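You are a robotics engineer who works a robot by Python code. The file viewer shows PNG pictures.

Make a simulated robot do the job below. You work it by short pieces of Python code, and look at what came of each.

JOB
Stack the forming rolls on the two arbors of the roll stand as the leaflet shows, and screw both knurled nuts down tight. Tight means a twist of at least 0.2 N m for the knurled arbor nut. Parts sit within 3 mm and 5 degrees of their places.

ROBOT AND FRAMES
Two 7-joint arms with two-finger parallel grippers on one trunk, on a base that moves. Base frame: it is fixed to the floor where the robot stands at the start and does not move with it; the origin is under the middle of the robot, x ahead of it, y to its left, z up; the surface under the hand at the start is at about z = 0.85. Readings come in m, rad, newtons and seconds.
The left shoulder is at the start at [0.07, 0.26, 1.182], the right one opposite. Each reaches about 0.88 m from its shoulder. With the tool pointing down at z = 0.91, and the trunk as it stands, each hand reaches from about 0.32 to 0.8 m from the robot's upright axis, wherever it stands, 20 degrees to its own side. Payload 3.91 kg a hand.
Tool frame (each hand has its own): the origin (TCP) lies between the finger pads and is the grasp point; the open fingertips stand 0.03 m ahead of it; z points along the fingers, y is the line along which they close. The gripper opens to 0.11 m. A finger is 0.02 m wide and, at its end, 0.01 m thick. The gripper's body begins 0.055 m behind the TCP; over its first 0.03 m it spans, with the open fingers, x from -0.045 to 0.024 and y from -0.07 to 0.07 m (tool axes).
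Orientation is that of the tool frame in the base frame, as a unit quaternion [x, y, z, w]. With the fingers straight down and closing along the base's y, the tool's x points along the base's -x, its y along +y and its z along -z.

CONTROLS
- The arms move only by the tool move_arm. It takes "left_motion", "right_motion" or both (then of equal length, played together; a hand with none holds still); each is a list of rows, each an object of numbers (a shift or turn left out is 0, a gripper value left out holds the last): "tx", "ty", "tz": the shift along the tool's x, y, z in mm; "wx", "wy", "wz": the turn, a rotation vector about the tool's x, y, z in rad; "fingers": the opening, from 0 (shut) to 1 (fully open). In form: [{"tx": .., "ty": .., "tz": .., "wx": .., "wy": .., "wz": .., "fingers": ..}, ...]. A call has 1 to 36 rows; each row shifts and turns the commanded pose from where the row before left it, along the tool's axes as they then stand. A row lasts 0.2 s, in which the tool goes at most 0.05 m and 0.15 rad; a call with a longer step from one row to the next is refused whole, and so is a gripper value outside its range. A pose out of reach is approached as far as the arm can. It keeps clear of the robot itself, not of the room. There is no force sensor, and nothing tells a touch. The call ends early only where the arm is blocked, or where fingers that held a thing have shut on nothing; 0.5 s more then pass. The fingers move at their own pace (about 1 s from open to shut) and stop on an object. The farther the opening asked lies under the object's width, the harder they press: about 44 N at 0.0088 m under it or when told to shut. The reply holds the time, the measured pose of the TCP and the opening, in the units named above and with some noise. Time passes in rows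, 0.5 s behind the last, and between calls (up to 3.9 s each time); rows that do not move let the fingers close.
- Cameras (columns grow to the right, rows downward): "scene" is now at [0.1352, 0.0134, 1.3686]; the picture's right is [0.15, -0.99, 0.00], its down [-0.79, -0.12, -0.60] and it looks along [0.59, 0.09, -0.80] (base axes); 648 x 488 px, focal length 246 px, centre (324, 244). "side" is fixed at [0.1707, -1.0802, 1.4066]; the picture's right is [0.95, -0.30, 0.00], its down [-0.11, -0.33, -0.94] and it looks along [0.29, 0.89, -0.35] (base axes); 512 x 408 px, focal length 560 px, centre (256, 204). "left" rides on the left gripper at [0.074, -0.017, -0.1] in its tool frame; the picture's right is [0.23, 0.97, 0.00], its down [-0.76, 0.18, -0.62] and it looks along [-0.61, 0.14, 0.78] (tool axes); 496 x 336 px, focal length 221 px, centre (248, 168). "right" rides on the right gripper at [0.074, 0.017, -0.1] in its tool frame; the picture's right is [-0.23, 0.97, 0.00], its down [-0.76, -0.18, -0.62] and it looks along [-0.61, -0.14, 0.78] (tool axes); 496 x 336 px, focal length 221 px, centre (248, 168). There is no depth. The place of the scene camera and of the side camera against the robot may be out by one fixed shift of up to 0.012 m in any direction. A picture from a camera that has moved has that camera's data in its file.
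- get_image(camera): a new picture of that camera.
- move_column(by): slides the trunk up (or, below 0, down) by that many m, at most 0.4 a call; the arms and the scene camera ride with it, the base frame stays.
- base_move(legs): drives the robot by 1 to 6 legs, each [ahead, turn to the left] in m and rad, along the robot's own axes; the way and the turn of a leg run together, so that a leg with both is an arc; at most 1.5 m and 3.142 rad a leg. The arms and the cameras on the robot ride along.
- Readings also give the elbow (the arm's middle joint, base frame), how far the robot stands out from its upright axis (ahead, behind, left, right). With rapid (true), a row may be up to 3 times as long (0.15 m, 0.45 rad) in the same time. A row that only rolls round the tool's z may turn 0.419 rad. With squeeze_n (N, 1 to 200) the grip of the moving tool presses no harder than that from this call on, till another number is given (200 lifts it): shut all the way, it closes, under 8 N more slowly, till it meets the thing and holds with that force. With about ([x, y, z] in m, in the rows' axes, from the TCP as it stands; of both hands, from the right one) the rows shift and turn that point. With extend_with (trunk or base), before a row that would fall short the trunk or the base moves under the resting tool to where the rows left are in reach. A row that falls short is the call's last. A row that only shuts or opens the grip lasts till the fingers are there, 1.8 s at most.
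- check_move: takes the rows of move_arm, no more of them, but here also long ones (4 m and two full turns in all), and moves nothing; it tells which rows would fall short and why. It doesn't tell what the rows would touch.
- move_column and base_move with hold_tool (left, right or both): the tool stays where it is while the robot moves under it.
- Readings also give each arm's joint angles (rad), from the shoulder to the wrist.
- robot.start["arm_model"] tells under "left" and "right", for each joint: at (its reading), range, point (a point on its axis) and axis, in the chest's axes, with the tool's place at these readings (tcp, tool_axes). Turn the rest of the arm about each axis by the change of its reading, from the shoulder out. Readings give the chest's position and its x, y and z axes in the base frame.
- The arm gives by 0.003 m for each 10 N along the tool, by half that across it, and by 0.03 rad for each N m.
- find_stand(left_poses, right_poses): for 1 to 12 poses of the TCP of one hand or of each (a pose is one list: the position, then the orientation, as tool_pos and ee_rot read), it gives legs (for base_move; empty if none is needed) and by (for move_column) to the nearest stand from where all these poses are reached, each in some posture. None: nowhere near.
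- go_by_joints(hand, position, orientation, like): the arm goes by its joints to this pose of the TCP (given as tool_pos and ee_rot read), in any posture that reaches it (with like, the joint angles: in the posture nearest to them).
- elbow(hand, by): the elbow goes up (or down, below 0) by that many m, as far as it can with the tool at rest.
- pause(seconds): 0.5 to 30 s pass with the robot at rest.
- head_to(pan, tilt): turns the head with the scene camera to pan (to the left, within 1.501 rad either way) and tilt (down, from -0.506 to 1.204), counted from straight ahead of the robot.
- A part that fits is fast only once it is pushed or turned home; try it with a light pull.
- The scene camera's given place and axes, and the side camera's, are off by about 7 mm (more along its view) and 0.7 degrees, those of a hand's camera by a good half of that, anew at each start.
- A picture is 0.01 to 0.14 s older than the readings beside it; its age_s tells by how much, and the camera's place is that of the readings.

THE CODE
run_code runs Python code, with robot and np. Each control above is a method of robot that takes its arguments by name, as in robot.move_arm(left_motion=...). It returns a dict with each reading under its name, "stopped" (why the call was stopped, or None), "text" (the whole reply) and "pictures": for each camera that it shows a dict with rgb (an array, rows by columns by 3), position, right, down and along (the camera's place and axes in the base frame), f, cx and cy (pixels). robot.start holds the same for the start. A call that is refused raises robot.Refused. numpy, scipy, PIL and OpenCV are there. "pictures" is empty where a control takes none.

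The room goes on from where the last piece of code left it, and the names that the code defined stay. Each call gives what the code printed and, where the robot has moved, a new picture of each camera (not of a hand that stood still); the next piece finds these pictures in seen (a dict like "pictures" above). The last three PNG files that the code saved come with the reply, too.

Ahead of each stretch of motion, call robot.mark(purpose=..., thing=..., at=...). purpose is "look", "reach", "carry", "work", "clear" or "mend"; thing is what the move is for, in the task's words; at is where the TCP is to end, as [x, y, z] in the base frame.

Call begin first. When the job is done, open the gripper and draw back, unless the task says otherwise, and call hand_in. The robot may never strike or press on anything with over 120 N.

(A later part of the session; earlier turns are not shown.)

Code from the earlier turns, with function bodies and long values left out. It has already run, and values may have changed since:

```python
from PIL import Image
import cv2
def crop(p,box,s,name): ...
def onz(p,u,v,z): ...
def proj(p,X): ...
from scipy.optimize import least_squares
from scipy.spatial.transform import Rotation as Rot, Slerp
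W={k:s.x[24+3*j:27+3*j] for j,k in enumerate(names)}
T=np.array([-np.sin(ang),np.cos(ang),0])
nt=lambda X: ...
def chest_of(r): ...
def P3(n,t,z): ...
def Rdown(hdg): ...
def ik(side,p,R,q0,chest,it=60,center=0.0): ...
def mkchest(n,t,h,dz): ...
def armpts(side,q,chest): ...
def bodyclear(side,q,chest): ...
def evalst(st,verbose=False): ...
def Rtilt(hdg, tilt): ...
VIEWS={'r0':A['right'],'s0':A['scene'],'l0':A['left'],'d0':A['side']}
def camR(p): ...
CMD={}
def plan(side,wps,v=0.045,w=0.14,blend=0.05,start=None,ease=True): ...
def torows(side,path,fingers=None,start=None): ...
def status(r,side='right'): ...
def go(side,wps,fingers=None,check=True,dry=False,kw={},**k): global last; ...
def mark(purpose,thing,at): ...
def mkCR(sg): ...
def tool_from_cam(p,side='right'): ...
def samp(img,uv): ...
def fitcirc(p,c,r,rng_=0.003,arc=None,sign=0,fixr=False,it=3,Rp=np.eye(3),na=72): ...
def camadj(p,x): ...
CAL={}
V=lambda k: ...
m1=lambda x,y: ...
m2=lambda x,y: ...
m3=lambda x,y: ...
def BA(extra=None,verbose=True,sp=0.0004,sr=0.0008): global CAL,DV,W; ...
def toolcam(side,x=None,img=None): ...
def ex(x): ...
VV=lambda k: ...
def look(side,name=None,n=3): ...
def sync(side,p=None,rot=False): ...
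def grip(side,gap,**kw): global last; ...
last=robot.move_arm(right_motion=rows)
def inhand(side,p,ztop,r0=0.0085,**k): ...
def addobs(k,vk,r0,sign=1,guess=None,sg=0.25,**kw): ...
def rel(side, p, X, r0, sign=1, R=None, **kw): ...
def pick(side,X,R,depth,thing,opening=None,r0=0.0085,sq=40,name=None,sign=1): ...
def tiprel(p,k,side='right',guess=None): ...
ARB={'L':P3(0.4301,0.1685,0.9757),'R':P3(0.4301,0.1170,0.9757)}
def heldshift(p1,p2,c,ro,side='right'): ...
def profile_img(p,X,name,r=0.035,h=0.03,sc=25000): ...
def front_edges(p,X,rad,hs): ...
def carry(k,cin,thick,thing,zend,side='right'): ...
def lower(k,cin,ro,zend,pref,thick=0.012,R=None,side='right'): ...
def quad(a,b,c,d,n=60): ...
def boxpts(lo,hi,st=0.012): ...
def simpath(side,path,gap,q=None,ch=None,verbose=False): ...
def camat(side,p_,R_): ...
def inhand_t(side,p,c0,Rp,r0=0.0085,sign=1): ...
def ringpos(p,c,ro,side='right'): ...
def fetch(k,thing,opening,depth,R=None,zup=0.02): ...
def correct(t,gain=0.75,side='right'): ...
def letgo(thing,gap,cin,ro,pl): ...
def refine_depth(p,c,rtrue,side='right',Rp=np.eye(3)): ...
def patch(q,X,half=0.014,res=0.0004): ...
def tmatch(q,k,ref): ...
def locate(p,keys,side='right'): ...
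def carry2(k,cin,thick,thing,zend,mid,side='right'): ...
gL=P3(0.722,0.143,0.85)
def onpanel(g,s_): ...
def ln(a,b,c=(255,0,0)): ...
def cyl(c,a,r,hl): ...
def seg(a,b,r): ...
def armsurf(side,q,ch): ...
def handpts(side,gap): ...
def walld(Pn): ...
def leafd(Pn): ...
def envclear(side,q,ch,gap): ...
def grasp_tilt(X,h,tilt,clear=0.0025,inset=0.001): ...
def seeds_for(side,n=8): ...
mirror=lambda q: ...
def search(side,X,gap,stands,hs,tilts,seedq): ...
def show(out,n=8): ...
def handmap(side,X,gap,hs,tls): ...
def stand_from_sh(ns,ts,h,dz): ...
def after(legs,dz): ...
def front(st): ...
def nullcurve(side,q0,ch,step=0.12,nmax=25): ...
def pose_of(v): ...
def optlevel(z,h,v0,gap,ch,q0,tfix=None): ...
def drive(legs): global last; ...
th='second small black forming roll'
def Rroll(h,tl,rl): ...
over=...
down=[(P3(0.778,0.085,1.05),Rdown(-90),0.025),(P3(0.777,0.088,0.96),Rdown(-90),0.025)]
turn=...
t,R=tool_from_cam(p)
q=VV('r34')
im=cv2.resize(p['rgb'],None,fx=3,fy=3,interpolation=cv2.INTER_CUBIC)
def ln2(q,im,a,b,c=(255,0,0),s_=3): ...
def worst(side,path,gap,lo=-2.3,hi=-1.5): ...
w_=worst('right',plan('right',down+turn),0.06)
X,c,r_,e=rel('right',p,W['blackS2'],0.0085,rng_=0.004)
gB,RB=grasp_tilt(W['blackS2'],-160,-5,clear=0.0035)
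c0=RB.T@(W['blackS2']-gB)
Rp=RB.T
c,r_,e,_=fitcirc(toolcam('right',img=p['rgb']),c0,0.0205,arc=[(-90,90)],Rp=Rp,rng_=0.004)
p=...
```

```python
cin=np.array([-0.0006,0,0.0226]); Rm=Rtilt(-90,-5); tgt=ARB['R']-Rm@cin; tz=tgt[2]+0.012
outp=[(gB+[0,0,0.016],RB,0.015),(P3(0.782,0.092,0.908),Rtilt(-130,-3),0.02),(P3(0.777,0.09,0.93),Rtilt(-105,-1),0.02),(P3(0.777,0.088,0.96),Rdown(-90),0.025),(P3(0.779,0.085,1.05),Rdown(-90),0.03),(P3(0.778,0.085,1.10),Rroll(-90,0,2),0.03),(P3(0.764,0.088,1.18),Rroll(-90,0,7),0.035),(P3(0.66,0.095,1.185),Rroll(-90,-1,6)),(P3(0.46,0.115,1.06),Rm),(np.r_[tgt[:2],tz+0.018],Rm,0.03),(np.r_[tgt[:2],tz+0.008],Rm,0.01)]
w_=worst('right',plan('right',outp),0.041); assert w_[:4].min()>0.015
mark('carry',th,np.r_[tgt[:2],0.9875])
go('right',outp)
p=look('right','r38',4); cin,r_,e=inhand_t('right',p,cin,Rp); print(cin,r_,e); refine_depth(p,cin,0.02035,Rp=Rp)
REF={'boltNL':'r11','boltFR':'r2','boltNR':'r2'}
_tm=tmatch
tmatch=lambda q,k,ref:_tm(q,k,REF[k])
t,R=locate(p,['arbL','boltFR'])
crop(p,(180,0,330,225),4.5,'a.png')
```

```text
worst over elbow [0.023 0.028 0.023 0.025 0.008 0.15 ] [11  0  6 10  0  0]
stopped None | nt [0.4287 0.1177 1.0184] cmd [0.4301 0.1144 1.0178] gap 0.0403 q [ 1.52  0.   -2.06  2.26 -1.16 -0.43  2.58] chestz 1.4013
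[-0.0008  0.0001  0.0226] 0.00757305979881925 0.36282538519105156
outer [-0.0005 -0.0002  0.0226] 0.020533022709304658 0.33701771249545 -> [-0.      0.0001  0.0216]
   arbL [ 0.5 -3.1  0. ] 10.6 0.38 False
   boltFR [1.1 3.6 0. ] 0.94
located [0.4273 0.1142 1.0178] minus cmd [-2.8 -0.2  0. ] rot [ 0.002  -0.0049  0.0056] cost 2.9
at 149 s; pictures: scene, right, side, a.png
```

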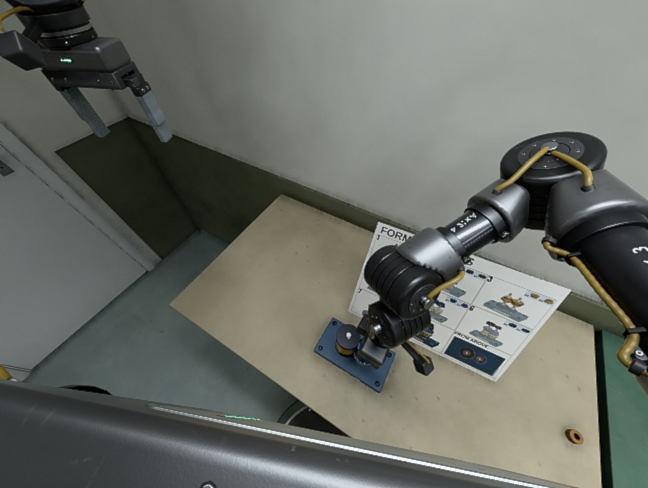

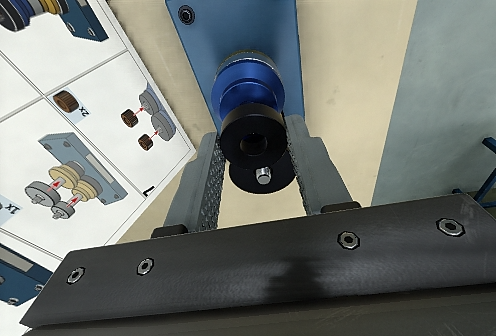

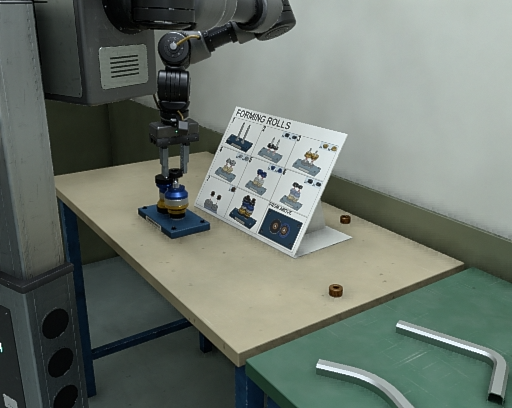

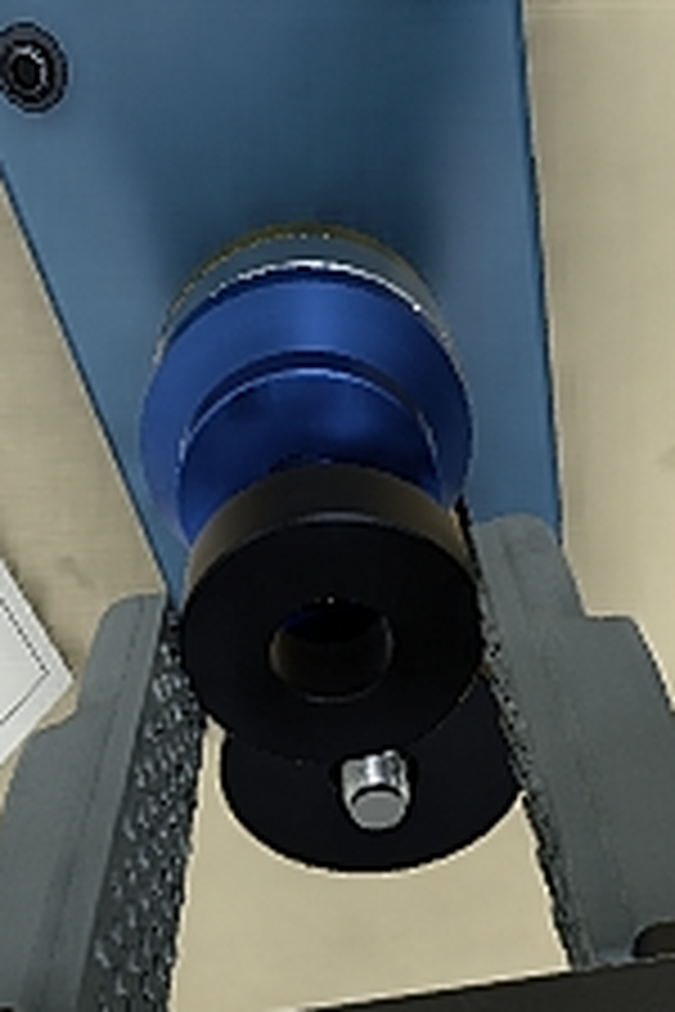

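```python
q=VV('r38'); t0_,R0_=tool_from_cam(p); print('reading minus cmd',nt(t0_-CMD['right'][0])*1000)
print('tip',nt(onz(q,180+378/4.5,809/4.5,0.9753)-ARB['L'])*1000)
c,r_,e,_=fitcirc(q,onz(q,180+378/4.5,809/4.5,0.9753),0.0051,sign=-1,rng_=0.001); print(nt(c-ARB['L'])*1000,r_,e)
c,r_,e,_=fitcirc(q,np.r_[ARB['L'][:2],0.9635]+T*0.003,0.0297,arc=[(-80,80)],sign=1,rng_=0.004); print('blackL',nt(c-ARB['L'])*1000,r_,e)
c,r_,e,_=fitcirc(q,np.r_[ARB['R'][:2],0.929]+T*0.003,0.0295,arc=[(80,125),(235,280)],rng_=0.003); print('blue rim',nt(c-ARB['R'])*1000,r_,e)
print(ringpos(p,np.array([-0.0006,0,0.0226]),0.0205),ringpos(VIEWS['r37'],np.array([-0.0006,0,0.0226]),0.0205))
im=np.clip((p['rgb']/255.)**0.5*255,0,255).astype(np.uint8); im=cv2.resize(im[90:200,205:305],None,fx=9,fy=9,interpolation=cv2.INTER_CUBIC)
def drawc(im,q,c,r,o,s_,Rp=np.eye(3),col=(255,0,0),n=24):
    th_=np.linspace(0,2*np.pi,n,endpoint=False)
    for w_ in proj(q,c+np.c_[np.cos(th_),np.sin(th_),0*th_]@Rp.T*r): cv2.circle(im,tuple(int(x) for x in (w_-o)*s_),2,col,-1)
cin=np.array([-0.0006,0,0.0226]); drawc(im,toolcam('right'),cin,0.0086,[205,90],9,Rp); drawc(im,toolcam('right'),cin,0.0204,[205,90],9,Rp); Image.fromarray(im).save('a.png')
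```

```text
reading minus cmd [-1.9247  3.1877  0.5941]
tip [0.5237 4.9243 0.    ]
[0.6068 5.4445 0.    ] 0.005068494287912722 0.14726554356770705
blackL [  0.9963   7.3948 -11.8   ] 0.030132418074839507 0.10569930549621069
blue rim [  1.577    7.4198 -46.3   ] 0.03097724469151333 0.10534270039492914
[ 0.0004 -0.0003  0.0226] [ 0.0003 -0.      0.0226]
at 149 s; pictures: a.png
```

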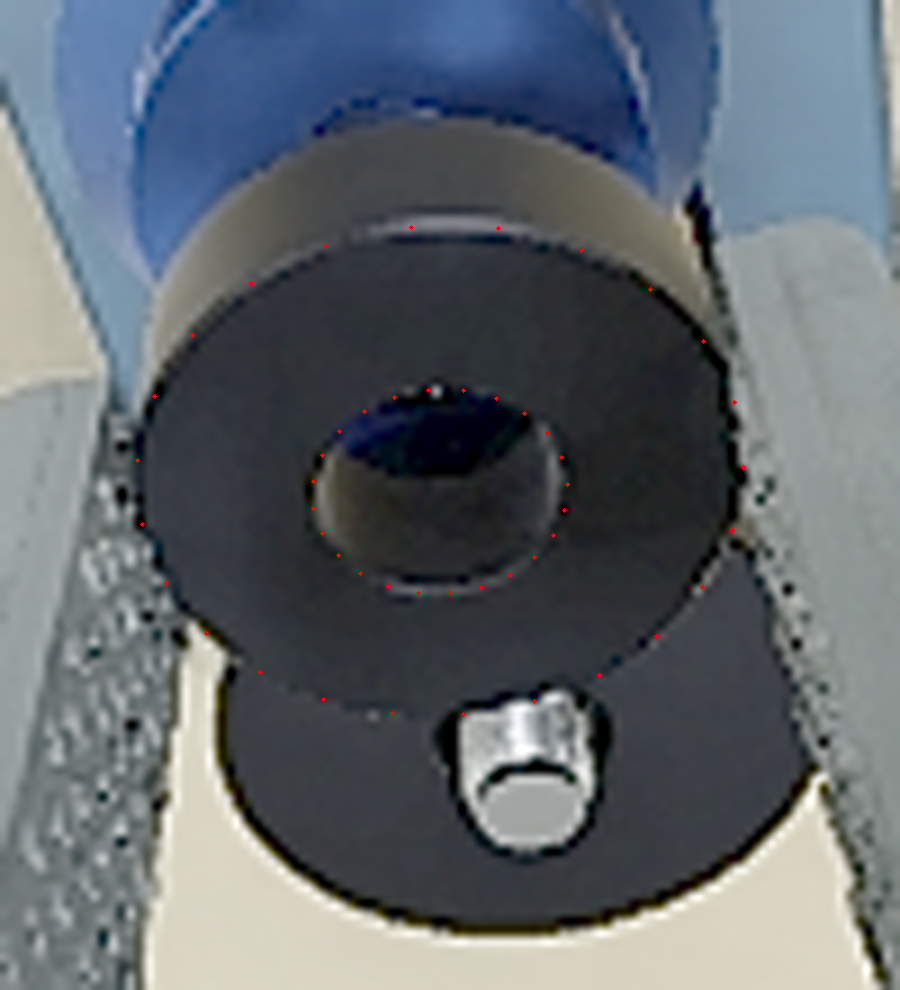

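```python
CMD['right'][0]=CMD['right'][0]+P3(-0.0025,-0.0007,-0.001); tgt=ARB['R']-Rm@cin
go('right',[(tgt+[0,0,0.014],Rm,0.005),(tgt+[0,0,0.001],Rm,0.007)])
p2=look('right','r39'); tc=toolcam('right',img=p2['rgb'])
c,r_,e,_=fitcirc(tc,cin+[0,0,0.001],0.0051,sign=-1,rng_=0.002,Rp=Rp); print(c-cin,r_,e,nt(tool_from_cam(p2)[0]-CMD['right'][0])*1000)
im=np.clip((p2['rgb']/255.)**0.5*255,0,255).astype(np.uint8); im=cv2.resize(im[90:220,205:305],None,fx=8,fy=8,interpolation=cv2.INTER_CUBIC)
drawc(im,tc,cin,0.0086,[205,90],8,Rp); drawc(im,tc,cin,0.0204,[205,90],8,Rp); drawc(im,tc,cin+[0,0,0.001],0.0051,[205,90],8,Rp); Image.fromarray(im).save('a.png')
```

```text
stopped None | nt [0.4319 0.1198 1.0003] cmd [0.4301 0.1144 0.9988] gap 0.0403 q [ 1.48  0.02 -2.08  2.22 -1.14 -0.46  2.51] chestz 1.4013
[-0.0014 -0.0021  0.0011] 0.005257981895946845 0.6307343013771922 [1.2476 4.7907 1.8495]
at 150 s; pictures: scene, right, side, a.png
```

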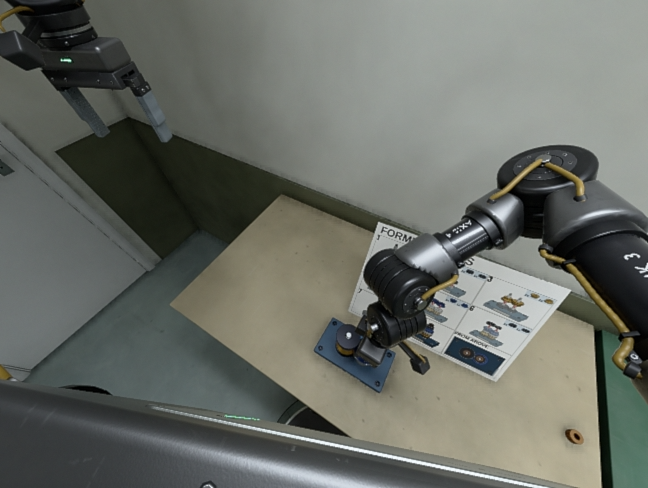

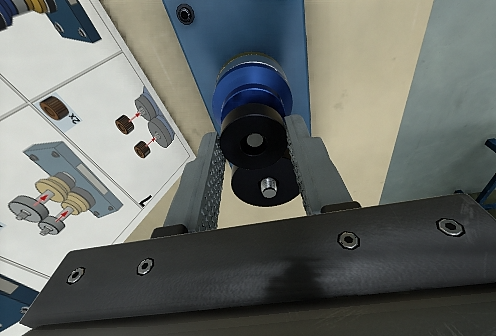

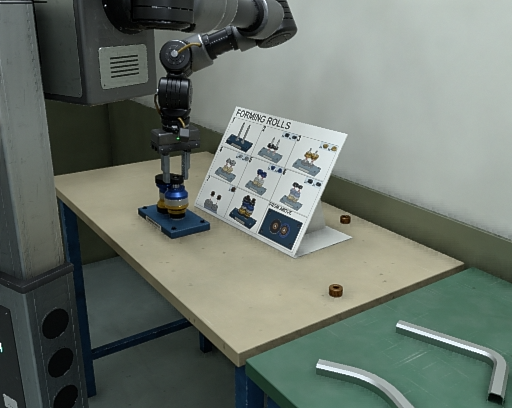

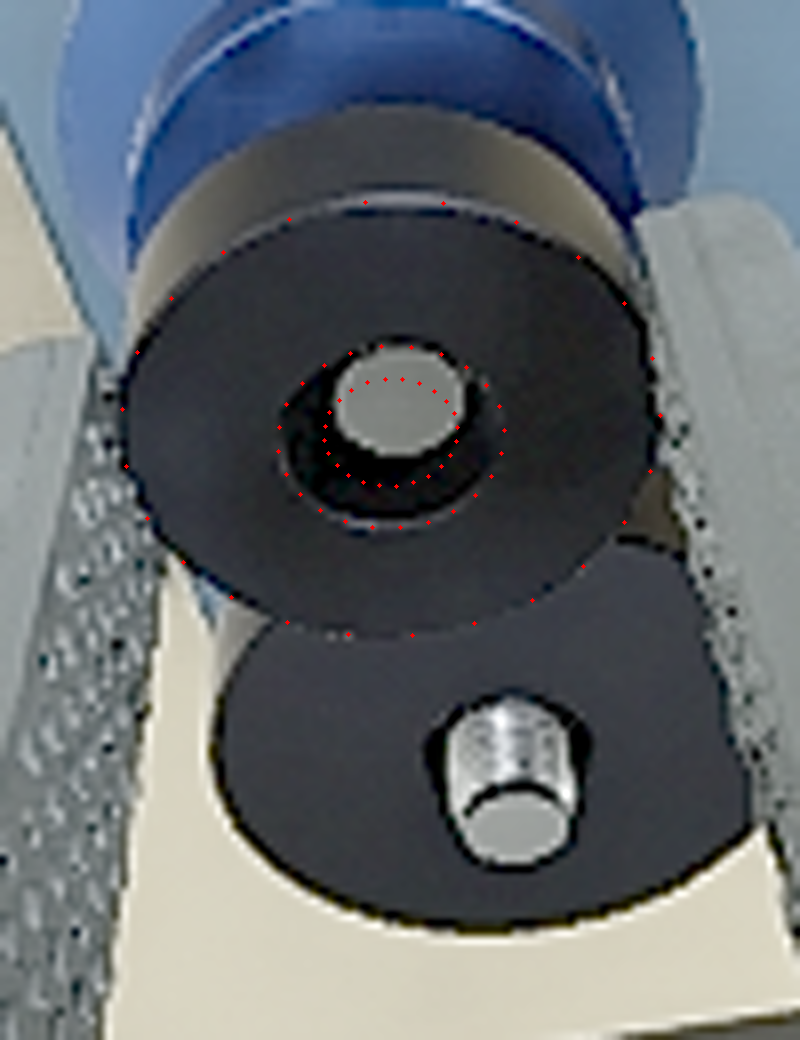

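```python
def locate_px(p,obs,side='right',sp=0.003,sr=0.002):
    def f(x):
        qq=camadj(camadj(p,x),CAL[side[0]])
        return np.r_[np.concatenate([(proj(qq,X)[0]-uv)/sig for X,uv,sig in obs]),x[:3]/sp,x[3:]/sr]
    so=least_squares(f,np.zeros(6),x_scale=0.001); t,R=tool_from_cam(camadj(p,so.x),side)
    print('located',nt(t),'minus cmd',(nt(t-CMD[side][0])*1000).round(1),'minus reading',(nt(t-tool_from_cam(p,side)[0])*1000).round(1),'rot',Rot.from_matrix(CMD[side][1].T@R).as_rotvec(),'res',so.fun.round(1))
    return t,R
def tippx(p,k,uv):
    q=camadj(p,CAL['r']); c,r_,e,_=fitcirc(q,onz(q,*uv,ARB[k][2]),0.0051,sign=-1,rng_=0.0009); print(k,nt(c-ARB[k])*1000,r_,e); return (ARB[k],proj(q,c)[0],0.2)
def boltpx(p,k):
    q=camadj(p,CAL['r']); c,mx=tmatch(q,k,None); print(k,nt(c-W[k])*1000,mx); return (W[k],proj(q,c)[0],0.4)
t,R=locate_px(p2,[tippx(p2,'R',(205+399/8,90+401/8)),tippx(p2,'L',(205+518/8,90+828/8)),boltpx(p2,'boltFR')])
print('bore minus arbor',nt(t+R@cin-ARB['R'])*1000)
```

```text
R [0.2682 3.7549 0.    ] 0.005035082383290357 0.07622707659706365
L [0.3257 4.5137 0.    ] 0.00508124036892596 0.1286610716074647
boltFR [0.5331 3.2199 0.    ] 0.9111878275871277
located [0.4312 0.1163 0.9994] minus cmd [1.1 1.9 0.6] minus reading [-0.1 -2.9 -1.2] rot [ 0.002  -0.0064  0.0069] res [-0.1  0.4  0.1 -0.3  0.1 -0.4 -0.2 -0.9 -0.4  0.5 -0.   0.1]
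bore minus arbor [1.1528 2.034  1.6518]
at 150 s; pictures: none, as the robot has not moved
```

```python
correct(t,0.8)
go('right',[(tgt+[0,0,-0.001],Rm,0.003),(np.r_[tgt[:2],0.9885],Rm,0.006)])
pl=look('right','r40'); print(nt(tool_from_cam(pl)[0]-CMD['right'][0])*1000, heldshift(p2,pl,cin,0.0205)*1000)
im=np.clip((pl['rgb']/255.)**0.5*255,0,255).astype(np.uint8); im=cv2.resize(im[60:220,205:315],None,fx=6,fy=6,interpolation=cv2.INTER_CUBIC)
drawc(im,tc,cin,0.0086,[205,60],6,Rp); drawc(im,tc,cin,0.0204,[205,60],6,Rp); Image.fromarray(im).save('a.png')
crop(look('side',n=1),(130,140,230,240),9,'b.png')
```

```text
stopped None | nt [0.4311 0.1175 0.9907] cmd [0.4301 0.1144 0.9885] gap 0.0403 q [ 1.45  0.02 -2.1   2.2  -1.14 -0.48  2.49] chestz 1.402
[1.1146 2.6344 2.8805] 0.30562220716309674
at 151 s; pictures: scene, right, side, a.png, b.png
```

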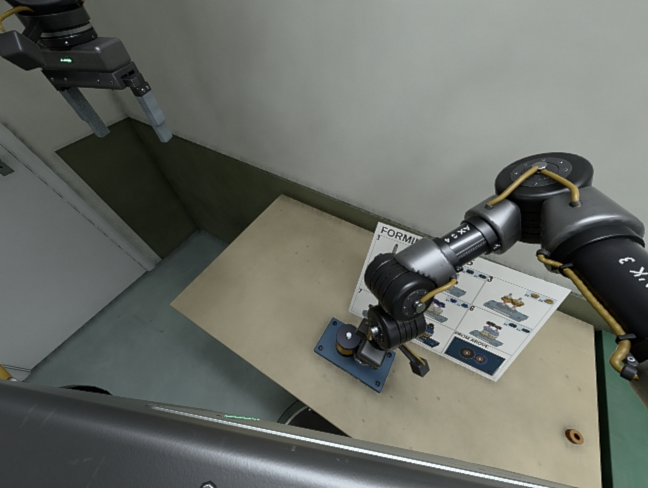

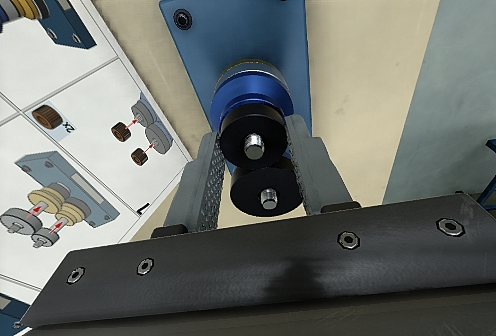

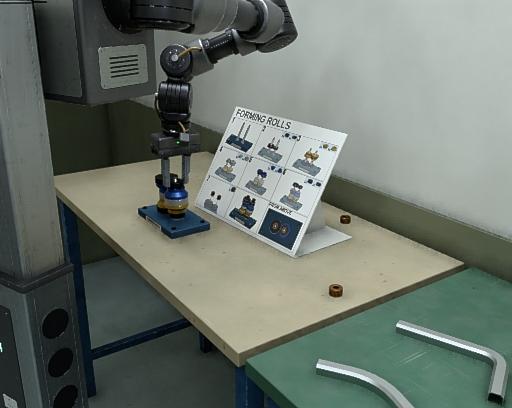

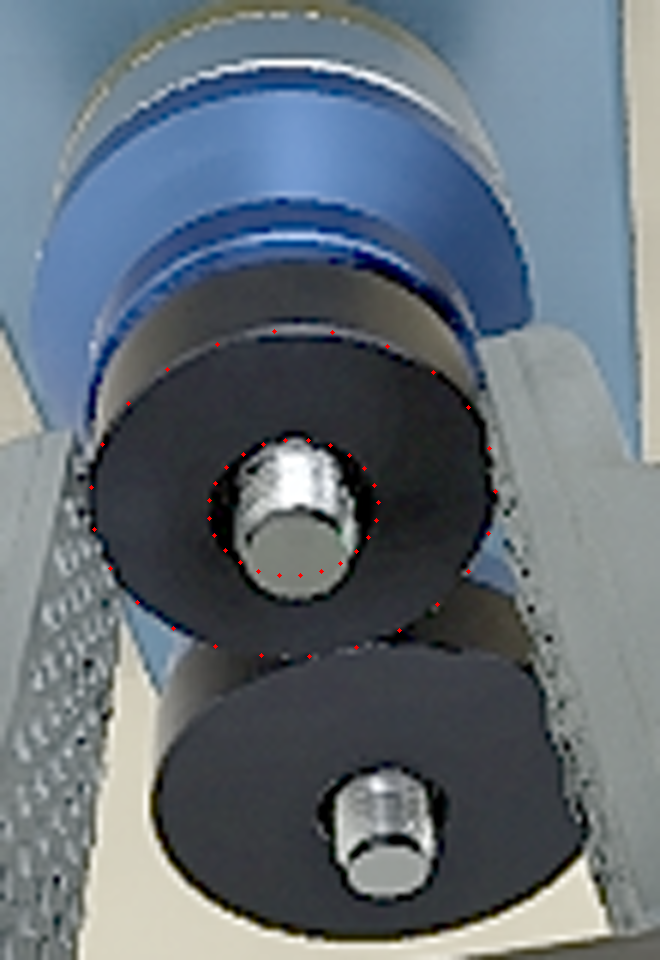

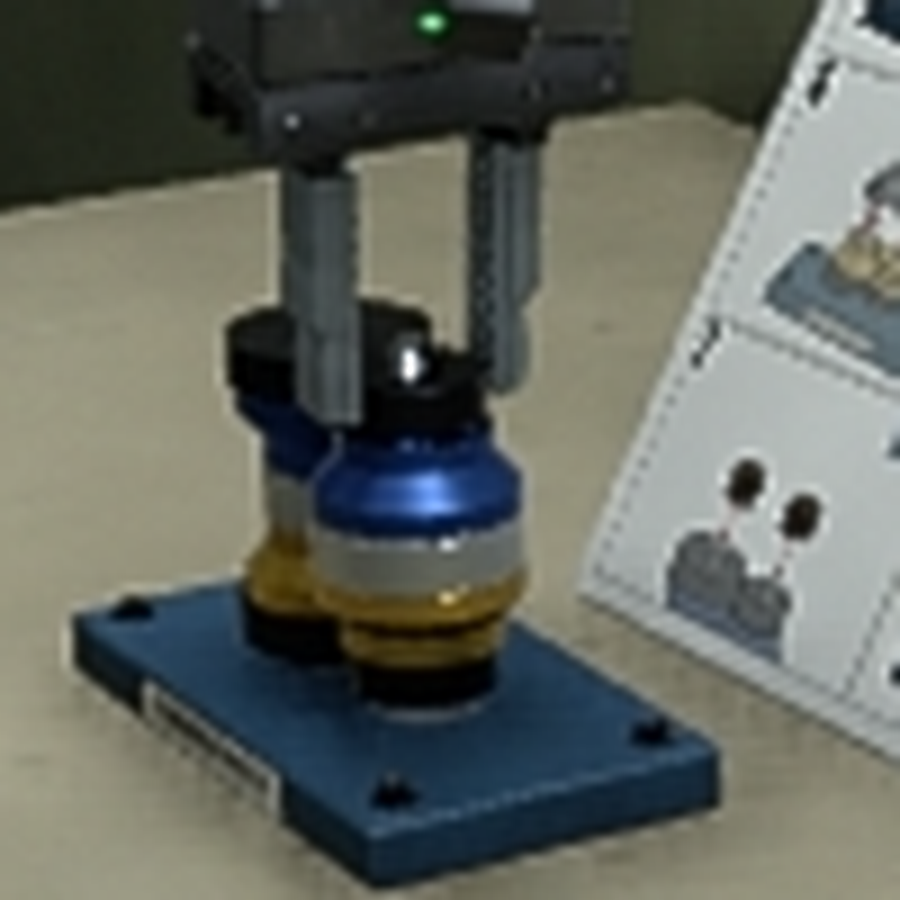

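```python
mark('clear',th,CMD['right'][0]+[0,0,0.03]); grip('right',0.05)
VIEWS['r41']=look('right',n=4)
th='first knurled nut'; R40=Rdown(40); b=nt(W['nut1']); zg=b[2]+0.021
wps=[(CMD['right'][0]+[0,0,0.032],Rm,0.025),(P3(0.46,-0.15,1.0),Rdown(-25)),(P3(b[0]-0.005,b[1]+0.02,zg+0.06),R40),(P3(b[0],b[1],zg+0.03),R40,0.03)]
q_=simpath('right',plan('right',wps),0.05); print(q_.round(2))
mark('reach',th,P3(b[0],b[1],zg)); go('right',wps)
p=look('right','r42',4); X,c,r_,e=rel('right',p,W['nut1'],0.0063,rng_=0.004); print(nt(X),nt(c),r_,e)
print(fitcirc(VV('r42'),c,0.0138,arc=[(-90,90)])[:3]); print(Rot.from_matrix(R40.T@tool_from_cam(p)[1]).as_rotvec())
crop(p,(215,80,295,160),10,'a.png'); VIEWS['d5']=look('side',n=2); crop(VIEWS['d5'],(130,150,230,240),10,'b.png'); crop(VIEWS['r17'],(180,50,260,150),10,'c.png')
```

```text
stopped None | nt [0.431  0.1162 0.9892] cmd [0.4301 0.1144 0.9885] gap 0.0503 q [ 1.45  0.03 -2.1   2.2  -1.14 -0.48  2.48] chestz 1.4014
ik fail 6
min clear hand-leaf, arm-leaf, hand-wall, arm-wall, hand-table, arm-table [0.08  0.08  0.356 0.162 0.114 0.257]
[ 1.48  0.28 -2.18  2.5  -1.18 -0.59  2.  ]
21 right hand would fall short: row 8, 9, 10, 11, 12, 13, 14, 15, 16, 17, 18 (row 8: joint 3, 4 at its end (1 is at the shoulder); short by 0.022 m and 0.087 rad; another posture of the arm reaches the last pose; with extend_with the robot looks for a place from which the rows are in reach)
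Traceback (most recent call last):
  File "code63", line 7, in <module>
    mark('reach',th,P3(b[0],b[1],zg)); go('right',wps)
                                       ~~^^^^^^^^^^^^^
  File "code12", line 41, in go
    raise RuntimeError('not in reach')
RuntimeError: not in reach
at 152 s; pictures: scene, right, side
```

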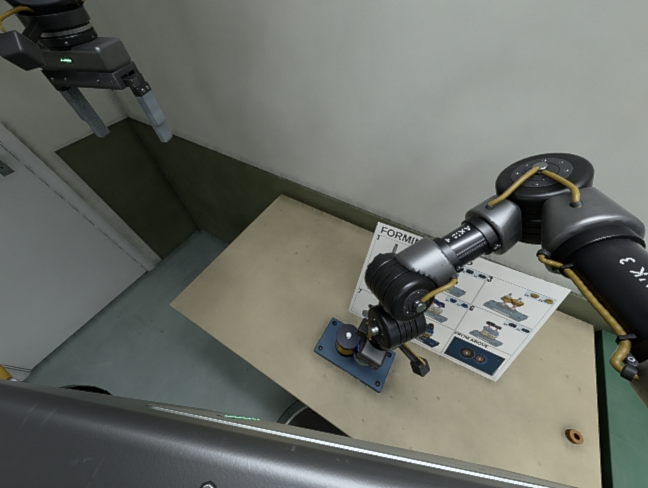

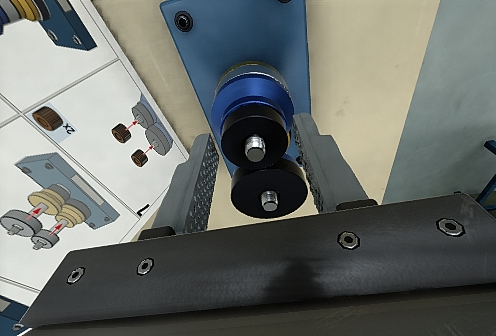

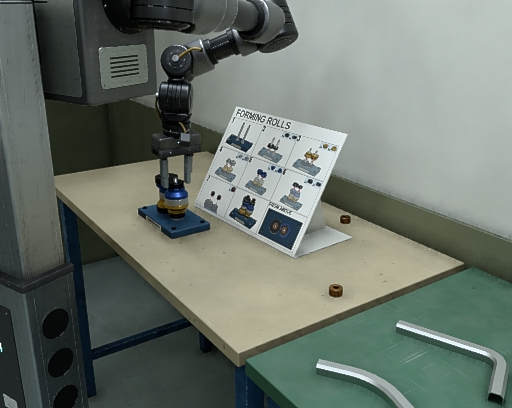

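```python
wps=[(CMD['right'][0]+[0,0,0.028],Rm,0.025),(P3(0.50,0.0,1.0),Rdown(-65)),(P3(0.525,-0.15,0.975),Rdown(-30)),(P3(b[0]-0.002,b[1]+0.02,zg+0.055),R40),(P3(b[0],b[1],zg+0.03),R40,0.03)]
q_=simpath('right',plan('right',wps),0.05); print(q_.round(2))
w_=worst('right',plan('right',wps),0.05,-2.3,-1.8); assert w_[:4].min()>0.02
mark('reach',th,P3(b[0],b[1],zg)); go('right',wps)
p=look('right','r42',4); X,c,r_,e=rel('right',p,W['nut1'],0.0063,rng_=0.004); print(nt(X),nt(c),r_,e)
print(fitcirc(VV('r42'),c,0.0138,arc=[(-90,90)])[:3]); print(Rot.from_matrix(R40.T@tool_from_cam(p)[1]).as_rotvec())
crop(p,(215,80,295,160),10,'a.png'); VIEWS['d5']=look('side',n=2); crop(VIEWS['d5'],(130,150,230,240),10,'b.png'); crop(VIEWS['r17'],(180,50,260,150),10,'c.png')
```

```text
min clear hand-leaf, arm-leaf, hand-wall, arm-wall, hand-table, arm-table [0.045 0.08  0.237 0.151 0.034 0.179]
[ 0.72  1.54 -1.72  1.95 -0.61 -0.34 -1.66]
worst over elbow [0.045 0.08  0.237 0.15  0.034 0.179] [11  0 15  6 20 20]
stopped None | nt [ 0.5238 -0.3741  0.9118] cmd [ 0.526  -0.3763  0.9137] gap 0.0503 q [ 1.16  1.53 -2.19  1.95 -0.58 -0.33 -1.65] chestz 1.4014
[ 0.5268 -0.3766  0.8646] [ 0.5238 -0.3754  0.8627] 0.00674736539814242 0.0625160754659862
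(array([ 0.612 , -0.2024,  0.8627]), np.float64(0.01392272946859196), 0.10399658482438279)
[ 0.0078 -0.0004  0.0032]
at 157 s; pictures: scene, right, side, a.png, b.png, c.png
```

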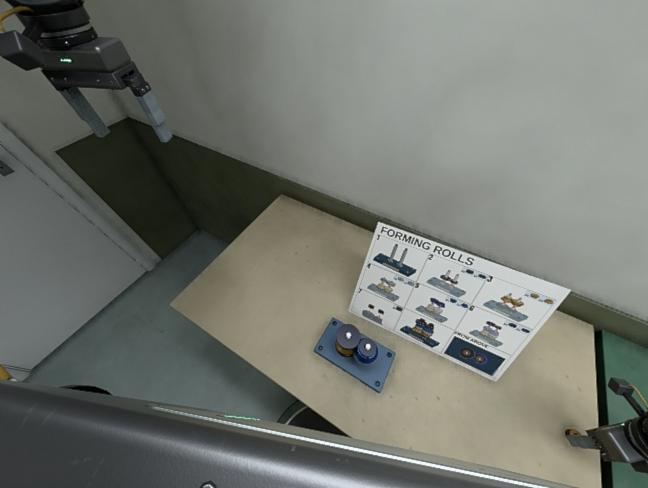

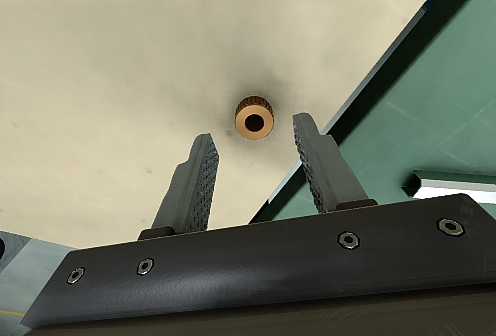

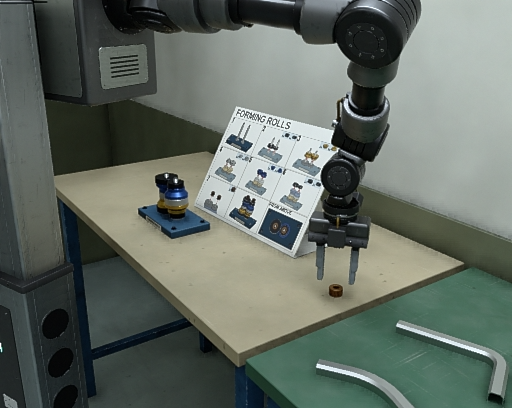

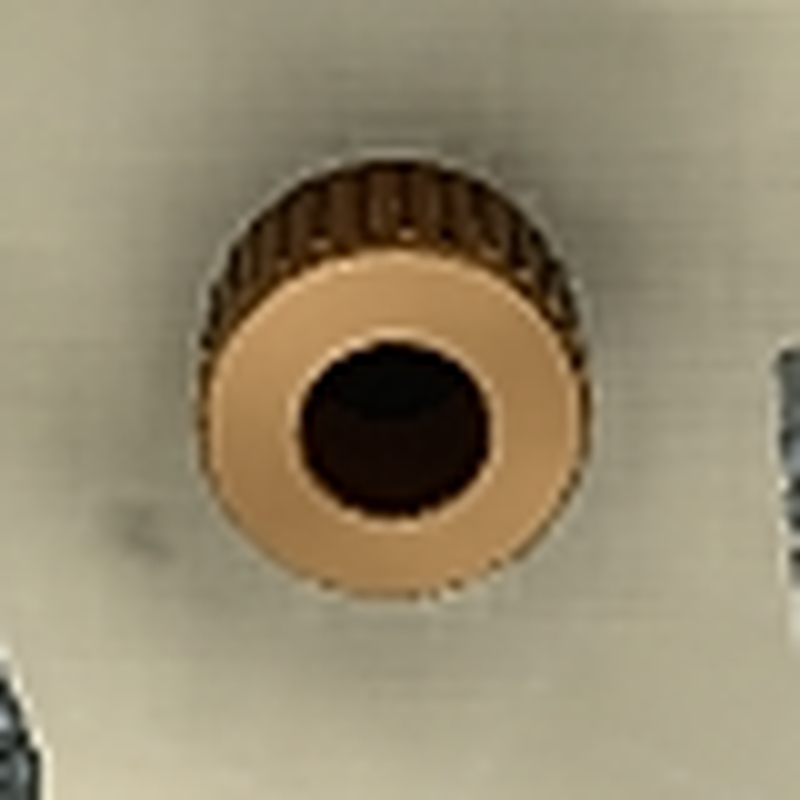

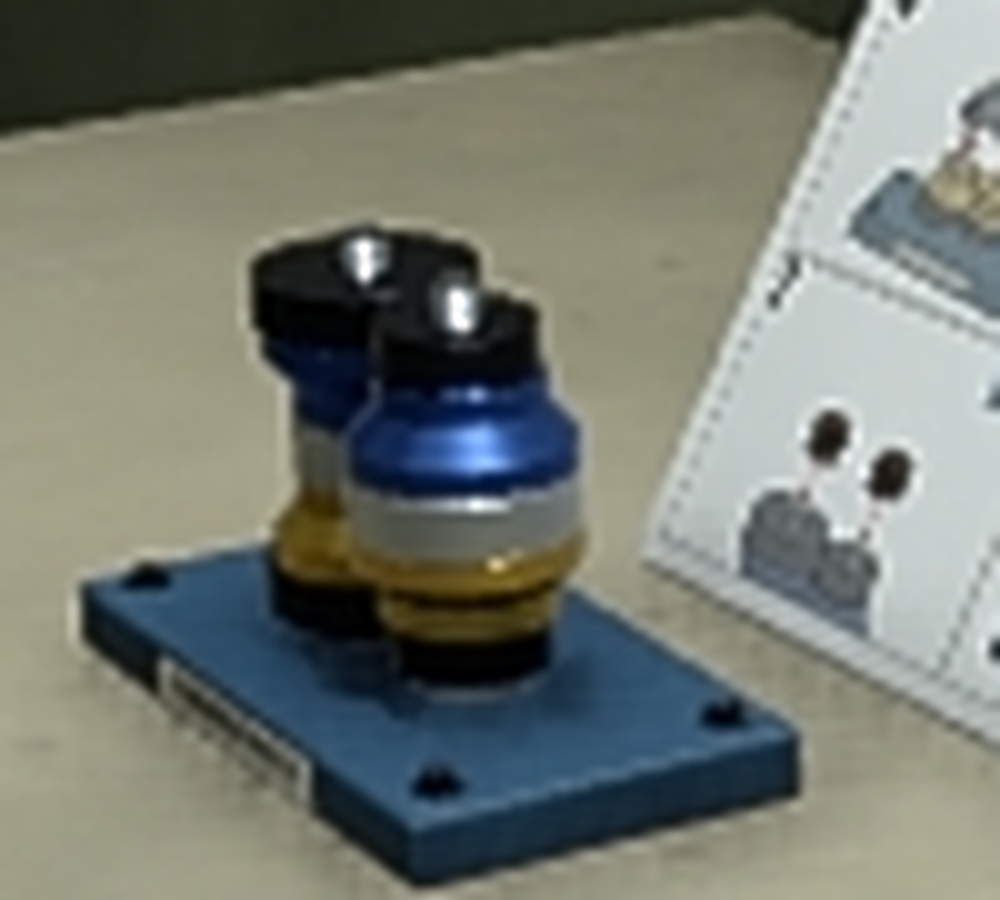

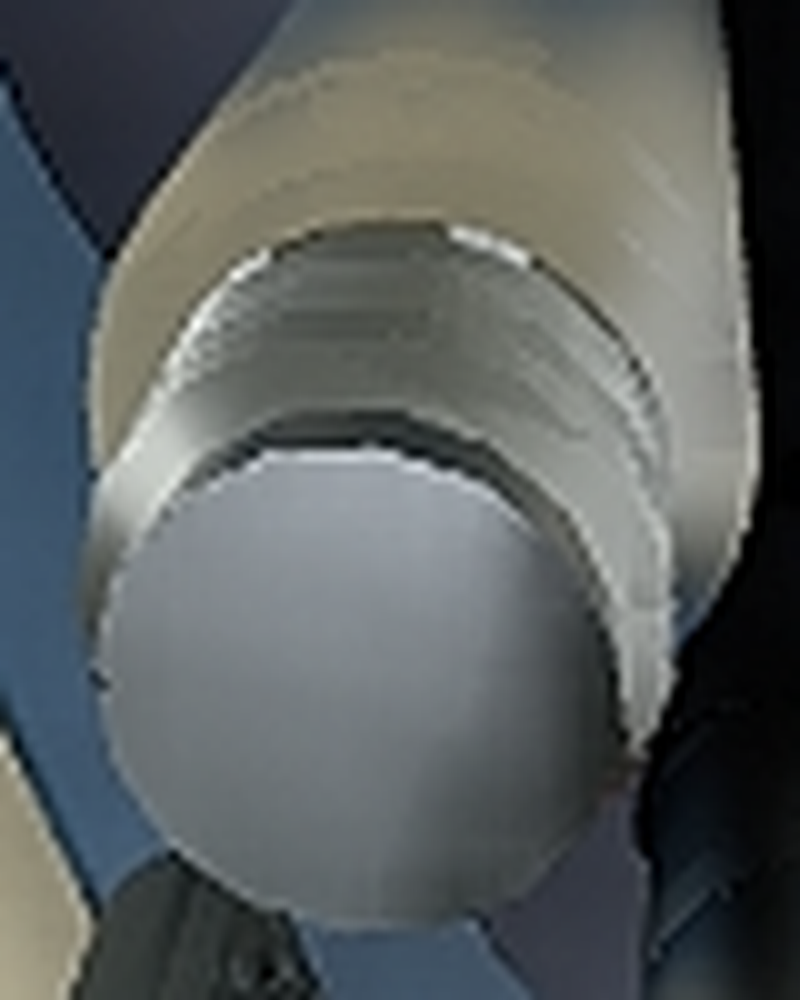

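```python
def nutfit(p,c0,Rp=np.eye(3),side='right',verbose=True):
    tc=toolcam(side,img=p['rgb'])
    c,rb,e,_=fitcirc(tc,c0,0.0067,sign=1,rng_=0.003,Rp=Rp); c,rb,e,_=fitcirc(tc,c,rb,sign=1,rng_=0.0012,Rp=Rp)
    c2,ro,e2,_=fitcirc(tc,c,0.0135,sign=-1,rng_=0.0015,Rp=Rp,arc=[(70,290)])
    if verbose: print('nut bore',c*1000,round(rb*2000,2),round(e,2),'outer',c2*1000,round(ro*2000,2),round(e2,2))
    return c,rb,e
CMD['right'][1]=R40@Rot.from_rotvec(0.8*Rot.from_matrix(R40.T@tool_from_cam(p)[1]).as_rotvec()).as_matrix()
X=X+[0,0,0.0005]; g=X-R40[:,2]*0.021
go('right',[(g,R40,0.018)],fingers=0.045)
p=look('right','r43',4); print(nt(tool_from_cam(p)[0]-g)*1000); c,rb,e=nutfit(p,np.array([0,0,0.021]))
crop(p,(205,100,305,180),9,'a.png')
```

```text
stopped None | nt [ 0.5266 -0.3758  0.8842] cmd [ 0.5268 -0.3766  0.8861] gap 0.0453 q [ 1.09  1.46 -2.22  1.87 -0.46 -0.32 -1.65] chestz 1.4014
[-1.6042 -0.5598 -3.3124]
nut bore [-0.3763 -1.4832 21.    ] 13.57 0.07 outer [-0.0969 -1.4189 21.    ] 26.04 0.06
at 158 s; pictures: scene, right, side, a.png
```

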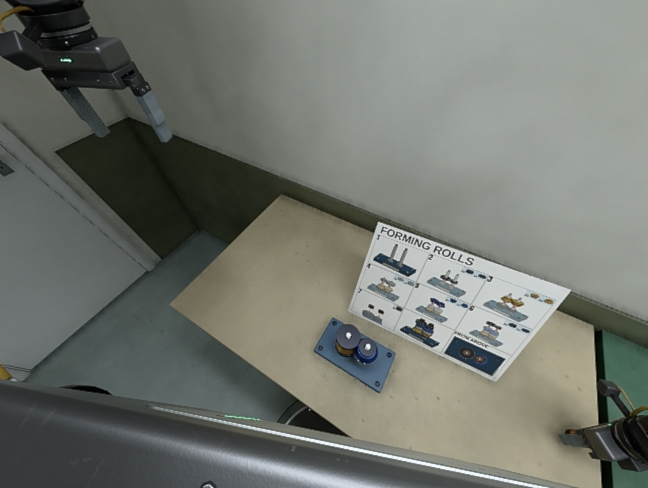

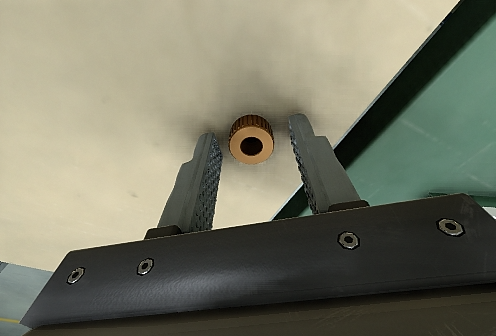

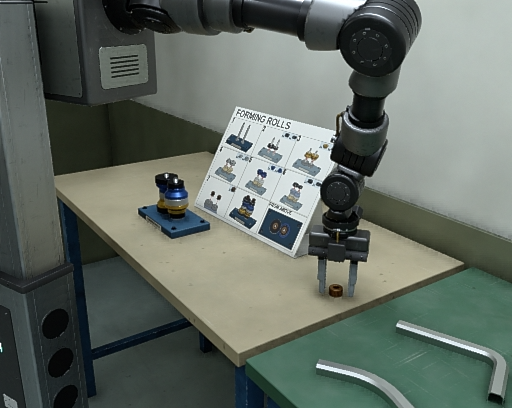

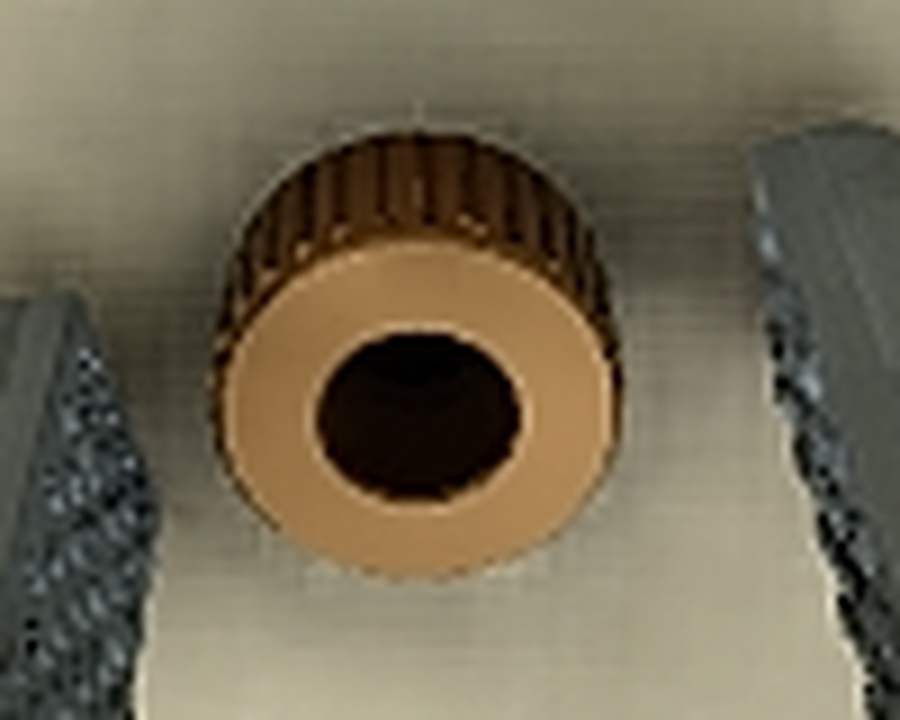

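```python
grip('right',0.0,squeeze_n=30)
p=look('right','r44',4); cin,rb,e=nutfit(p,np.array([0,0,0.0205]))
print(fitcirc(toolcam('right',img=p['rgb']),cin+[0,0,0.013],0.0138,arc=[(130,230)],fixr=True,sign=1,rng_=0.002)[:3])
for h in (200,210,220):
    q=ik('right',ARB['R']+[0,0,0.035],Rdown(h),[1.5,0.0,-2.05,2.2,-1.16,-0.4,-2.7],chest_of(last)); print(h,q)
HS=210; Rs=Rdown(HS); tgt=ARB['R']-Rs@cin; tz=tgt[2]+0.014
wps=[(CMD['right'][0]+[0,0,0.035],Rdown(45),0.025),(P3(0.515,-0.22,0.965),Rdown(110)),(P3(0.51,-0.10,0.99),Rdown(150)),(P3(0.485,0.02,1.02),Rdown(185)),(np.r_[tgt[:2],tz+0.016],Rs,0.03),(np.r_[tgt[:2],tz+0.006],Rs,0.008)]
q_=simpath('right',plan('right',wps),0.03); print(q_.round(2)); w_=worst('right',plan('right',wps),0.03,-2.3,-1.8)
rows=torows('right',plan('right',wps)); print(len(rows),robot.check_move(right_motion=rows+[dict(wz=2.8),dict(wz=2.8,tz=12)])['text'])
```

```text
stopped None | nt [ 0.5267 -0.376   0.884 ] cmd [ 0.5268 -0.3766  0.8861] gap 0.0255 q [ 1.09  1.46 -2.22  1.87 -0.46 -0.32 -1.65] chestz 1.4014
nut bore [ 0.0454 -0.12   20.5   ] 13.53 0.07 outer [ 0.2598 -0.1516 20.5   ] 26.01 0.08
(array([0.0008, 0.    , 0.0335]), 0.0138, 0.08671229119061076)
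200 [ 1.5072 -0.0313 -2.0588  2.1931 -1.2017 -0.3292 -2.5033]
210 [ 1.511  -0.0334 -2.0636  2.1932 -1.1953 -0.3285 -2.6774]
220 [ 1.5148 -0.0354 -2.0683  2.1934 -1.1889 -0.328  -2.8516]
min clear hand-leaf, arm-leaf, hand-wall, arm-wall, hand-table, arm-table [0.057 0.08  0.233 0.15  0.013 0.158]
[ 1.54 -0.04 -2.07  2.21 -1.17 -0.32 -2.66]
worst over elbow [0.057 0.08  0.234 0.149 0.013 0.158] [10  0  0 16  0  0]
26 every row is in reach
at 159 s; pictures: scene, right, side
```

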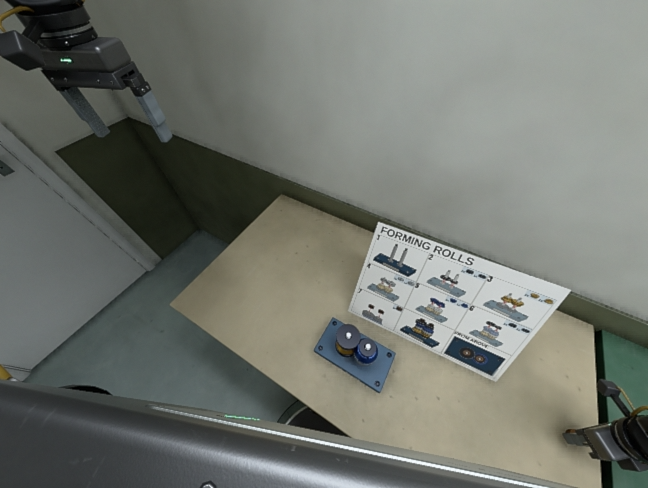

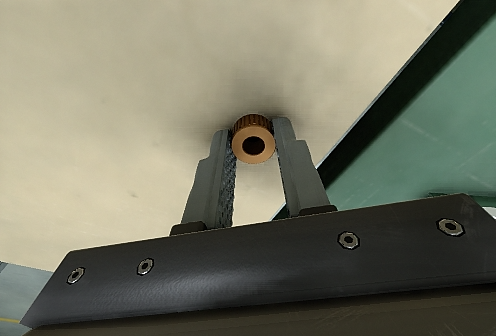

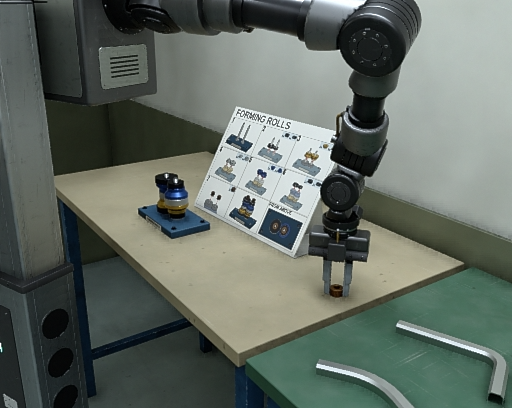

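```python
HS=218; Rs=Rdown(HS); tgt=ARB['R']-Rs@cin; tz=tgt[2]+0.014
wps[-2:]=[(np.r_[tgt[:2],tz+0.016],Rs,0.03),(np.r_[tgt[:2],tz+0.006],Rs,0.008)]
mark('carry',th,np.r_[tgt[:2],tz-0.002]); r=go('right',wps); print([l for l in r['text'].split('\n') if 'allow' in l])
p=look('right','r45',4); nutfit(p,cin); t,R=tool_from_cam(p); print(nt(t-CMD['right'][0])*1000,Rot.from_matrix(Rs.T@R).as_rotvec())
def gam(p,box,s_,g=0.6):
    im=np.clip((p['rgb']/255.)**g*255,0,255).astype(np.uint8); return cv2.resize(im[box[1]:box[3],box[0]:box[2]],None,fx=s_,fy=s_,interpolation=cv2.INTER_CUBIC)
im=gam(p,(170,30,400,200),6); q=VV('r45')
for k in 'LR': drawc(im,q,ARB[k],0.0051,[170,30],6)
drawc(im,q,np.r_[ARB['R'][:2],0.9655],0.0203,[170,30],6,col=(0,255,0));drawc(im,q,np.r_[ARB['L'][:2],0.9655],0.0296,[170,30],6,col=(0,255,0))
Image.fromarray(im).save('a.png')
```

```text
stopped None | nt [0.4307 0.1198 1.0134] cmd [0.4301 0.1171 1.0158] gap 0.0255 q [ 1.54 -0.05 -2.07  2.2  -1.18 -0.32 -2.8 ] chestz 1.3999
["right joints allow a turn about the tool's z of: [5.76, -0.175]"]
nut bore [ 0.1378 -0.2552 20.5   ] 13.41 0.13 outer [ 1.3107 -0.5846 20.5   ] 25.6 0.24
[ 0.1316  2.6071 -1.5728] [ 0.0012 -0.0028  0.0011]
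at 165 s; pictures: scene, right, side, a.png
```

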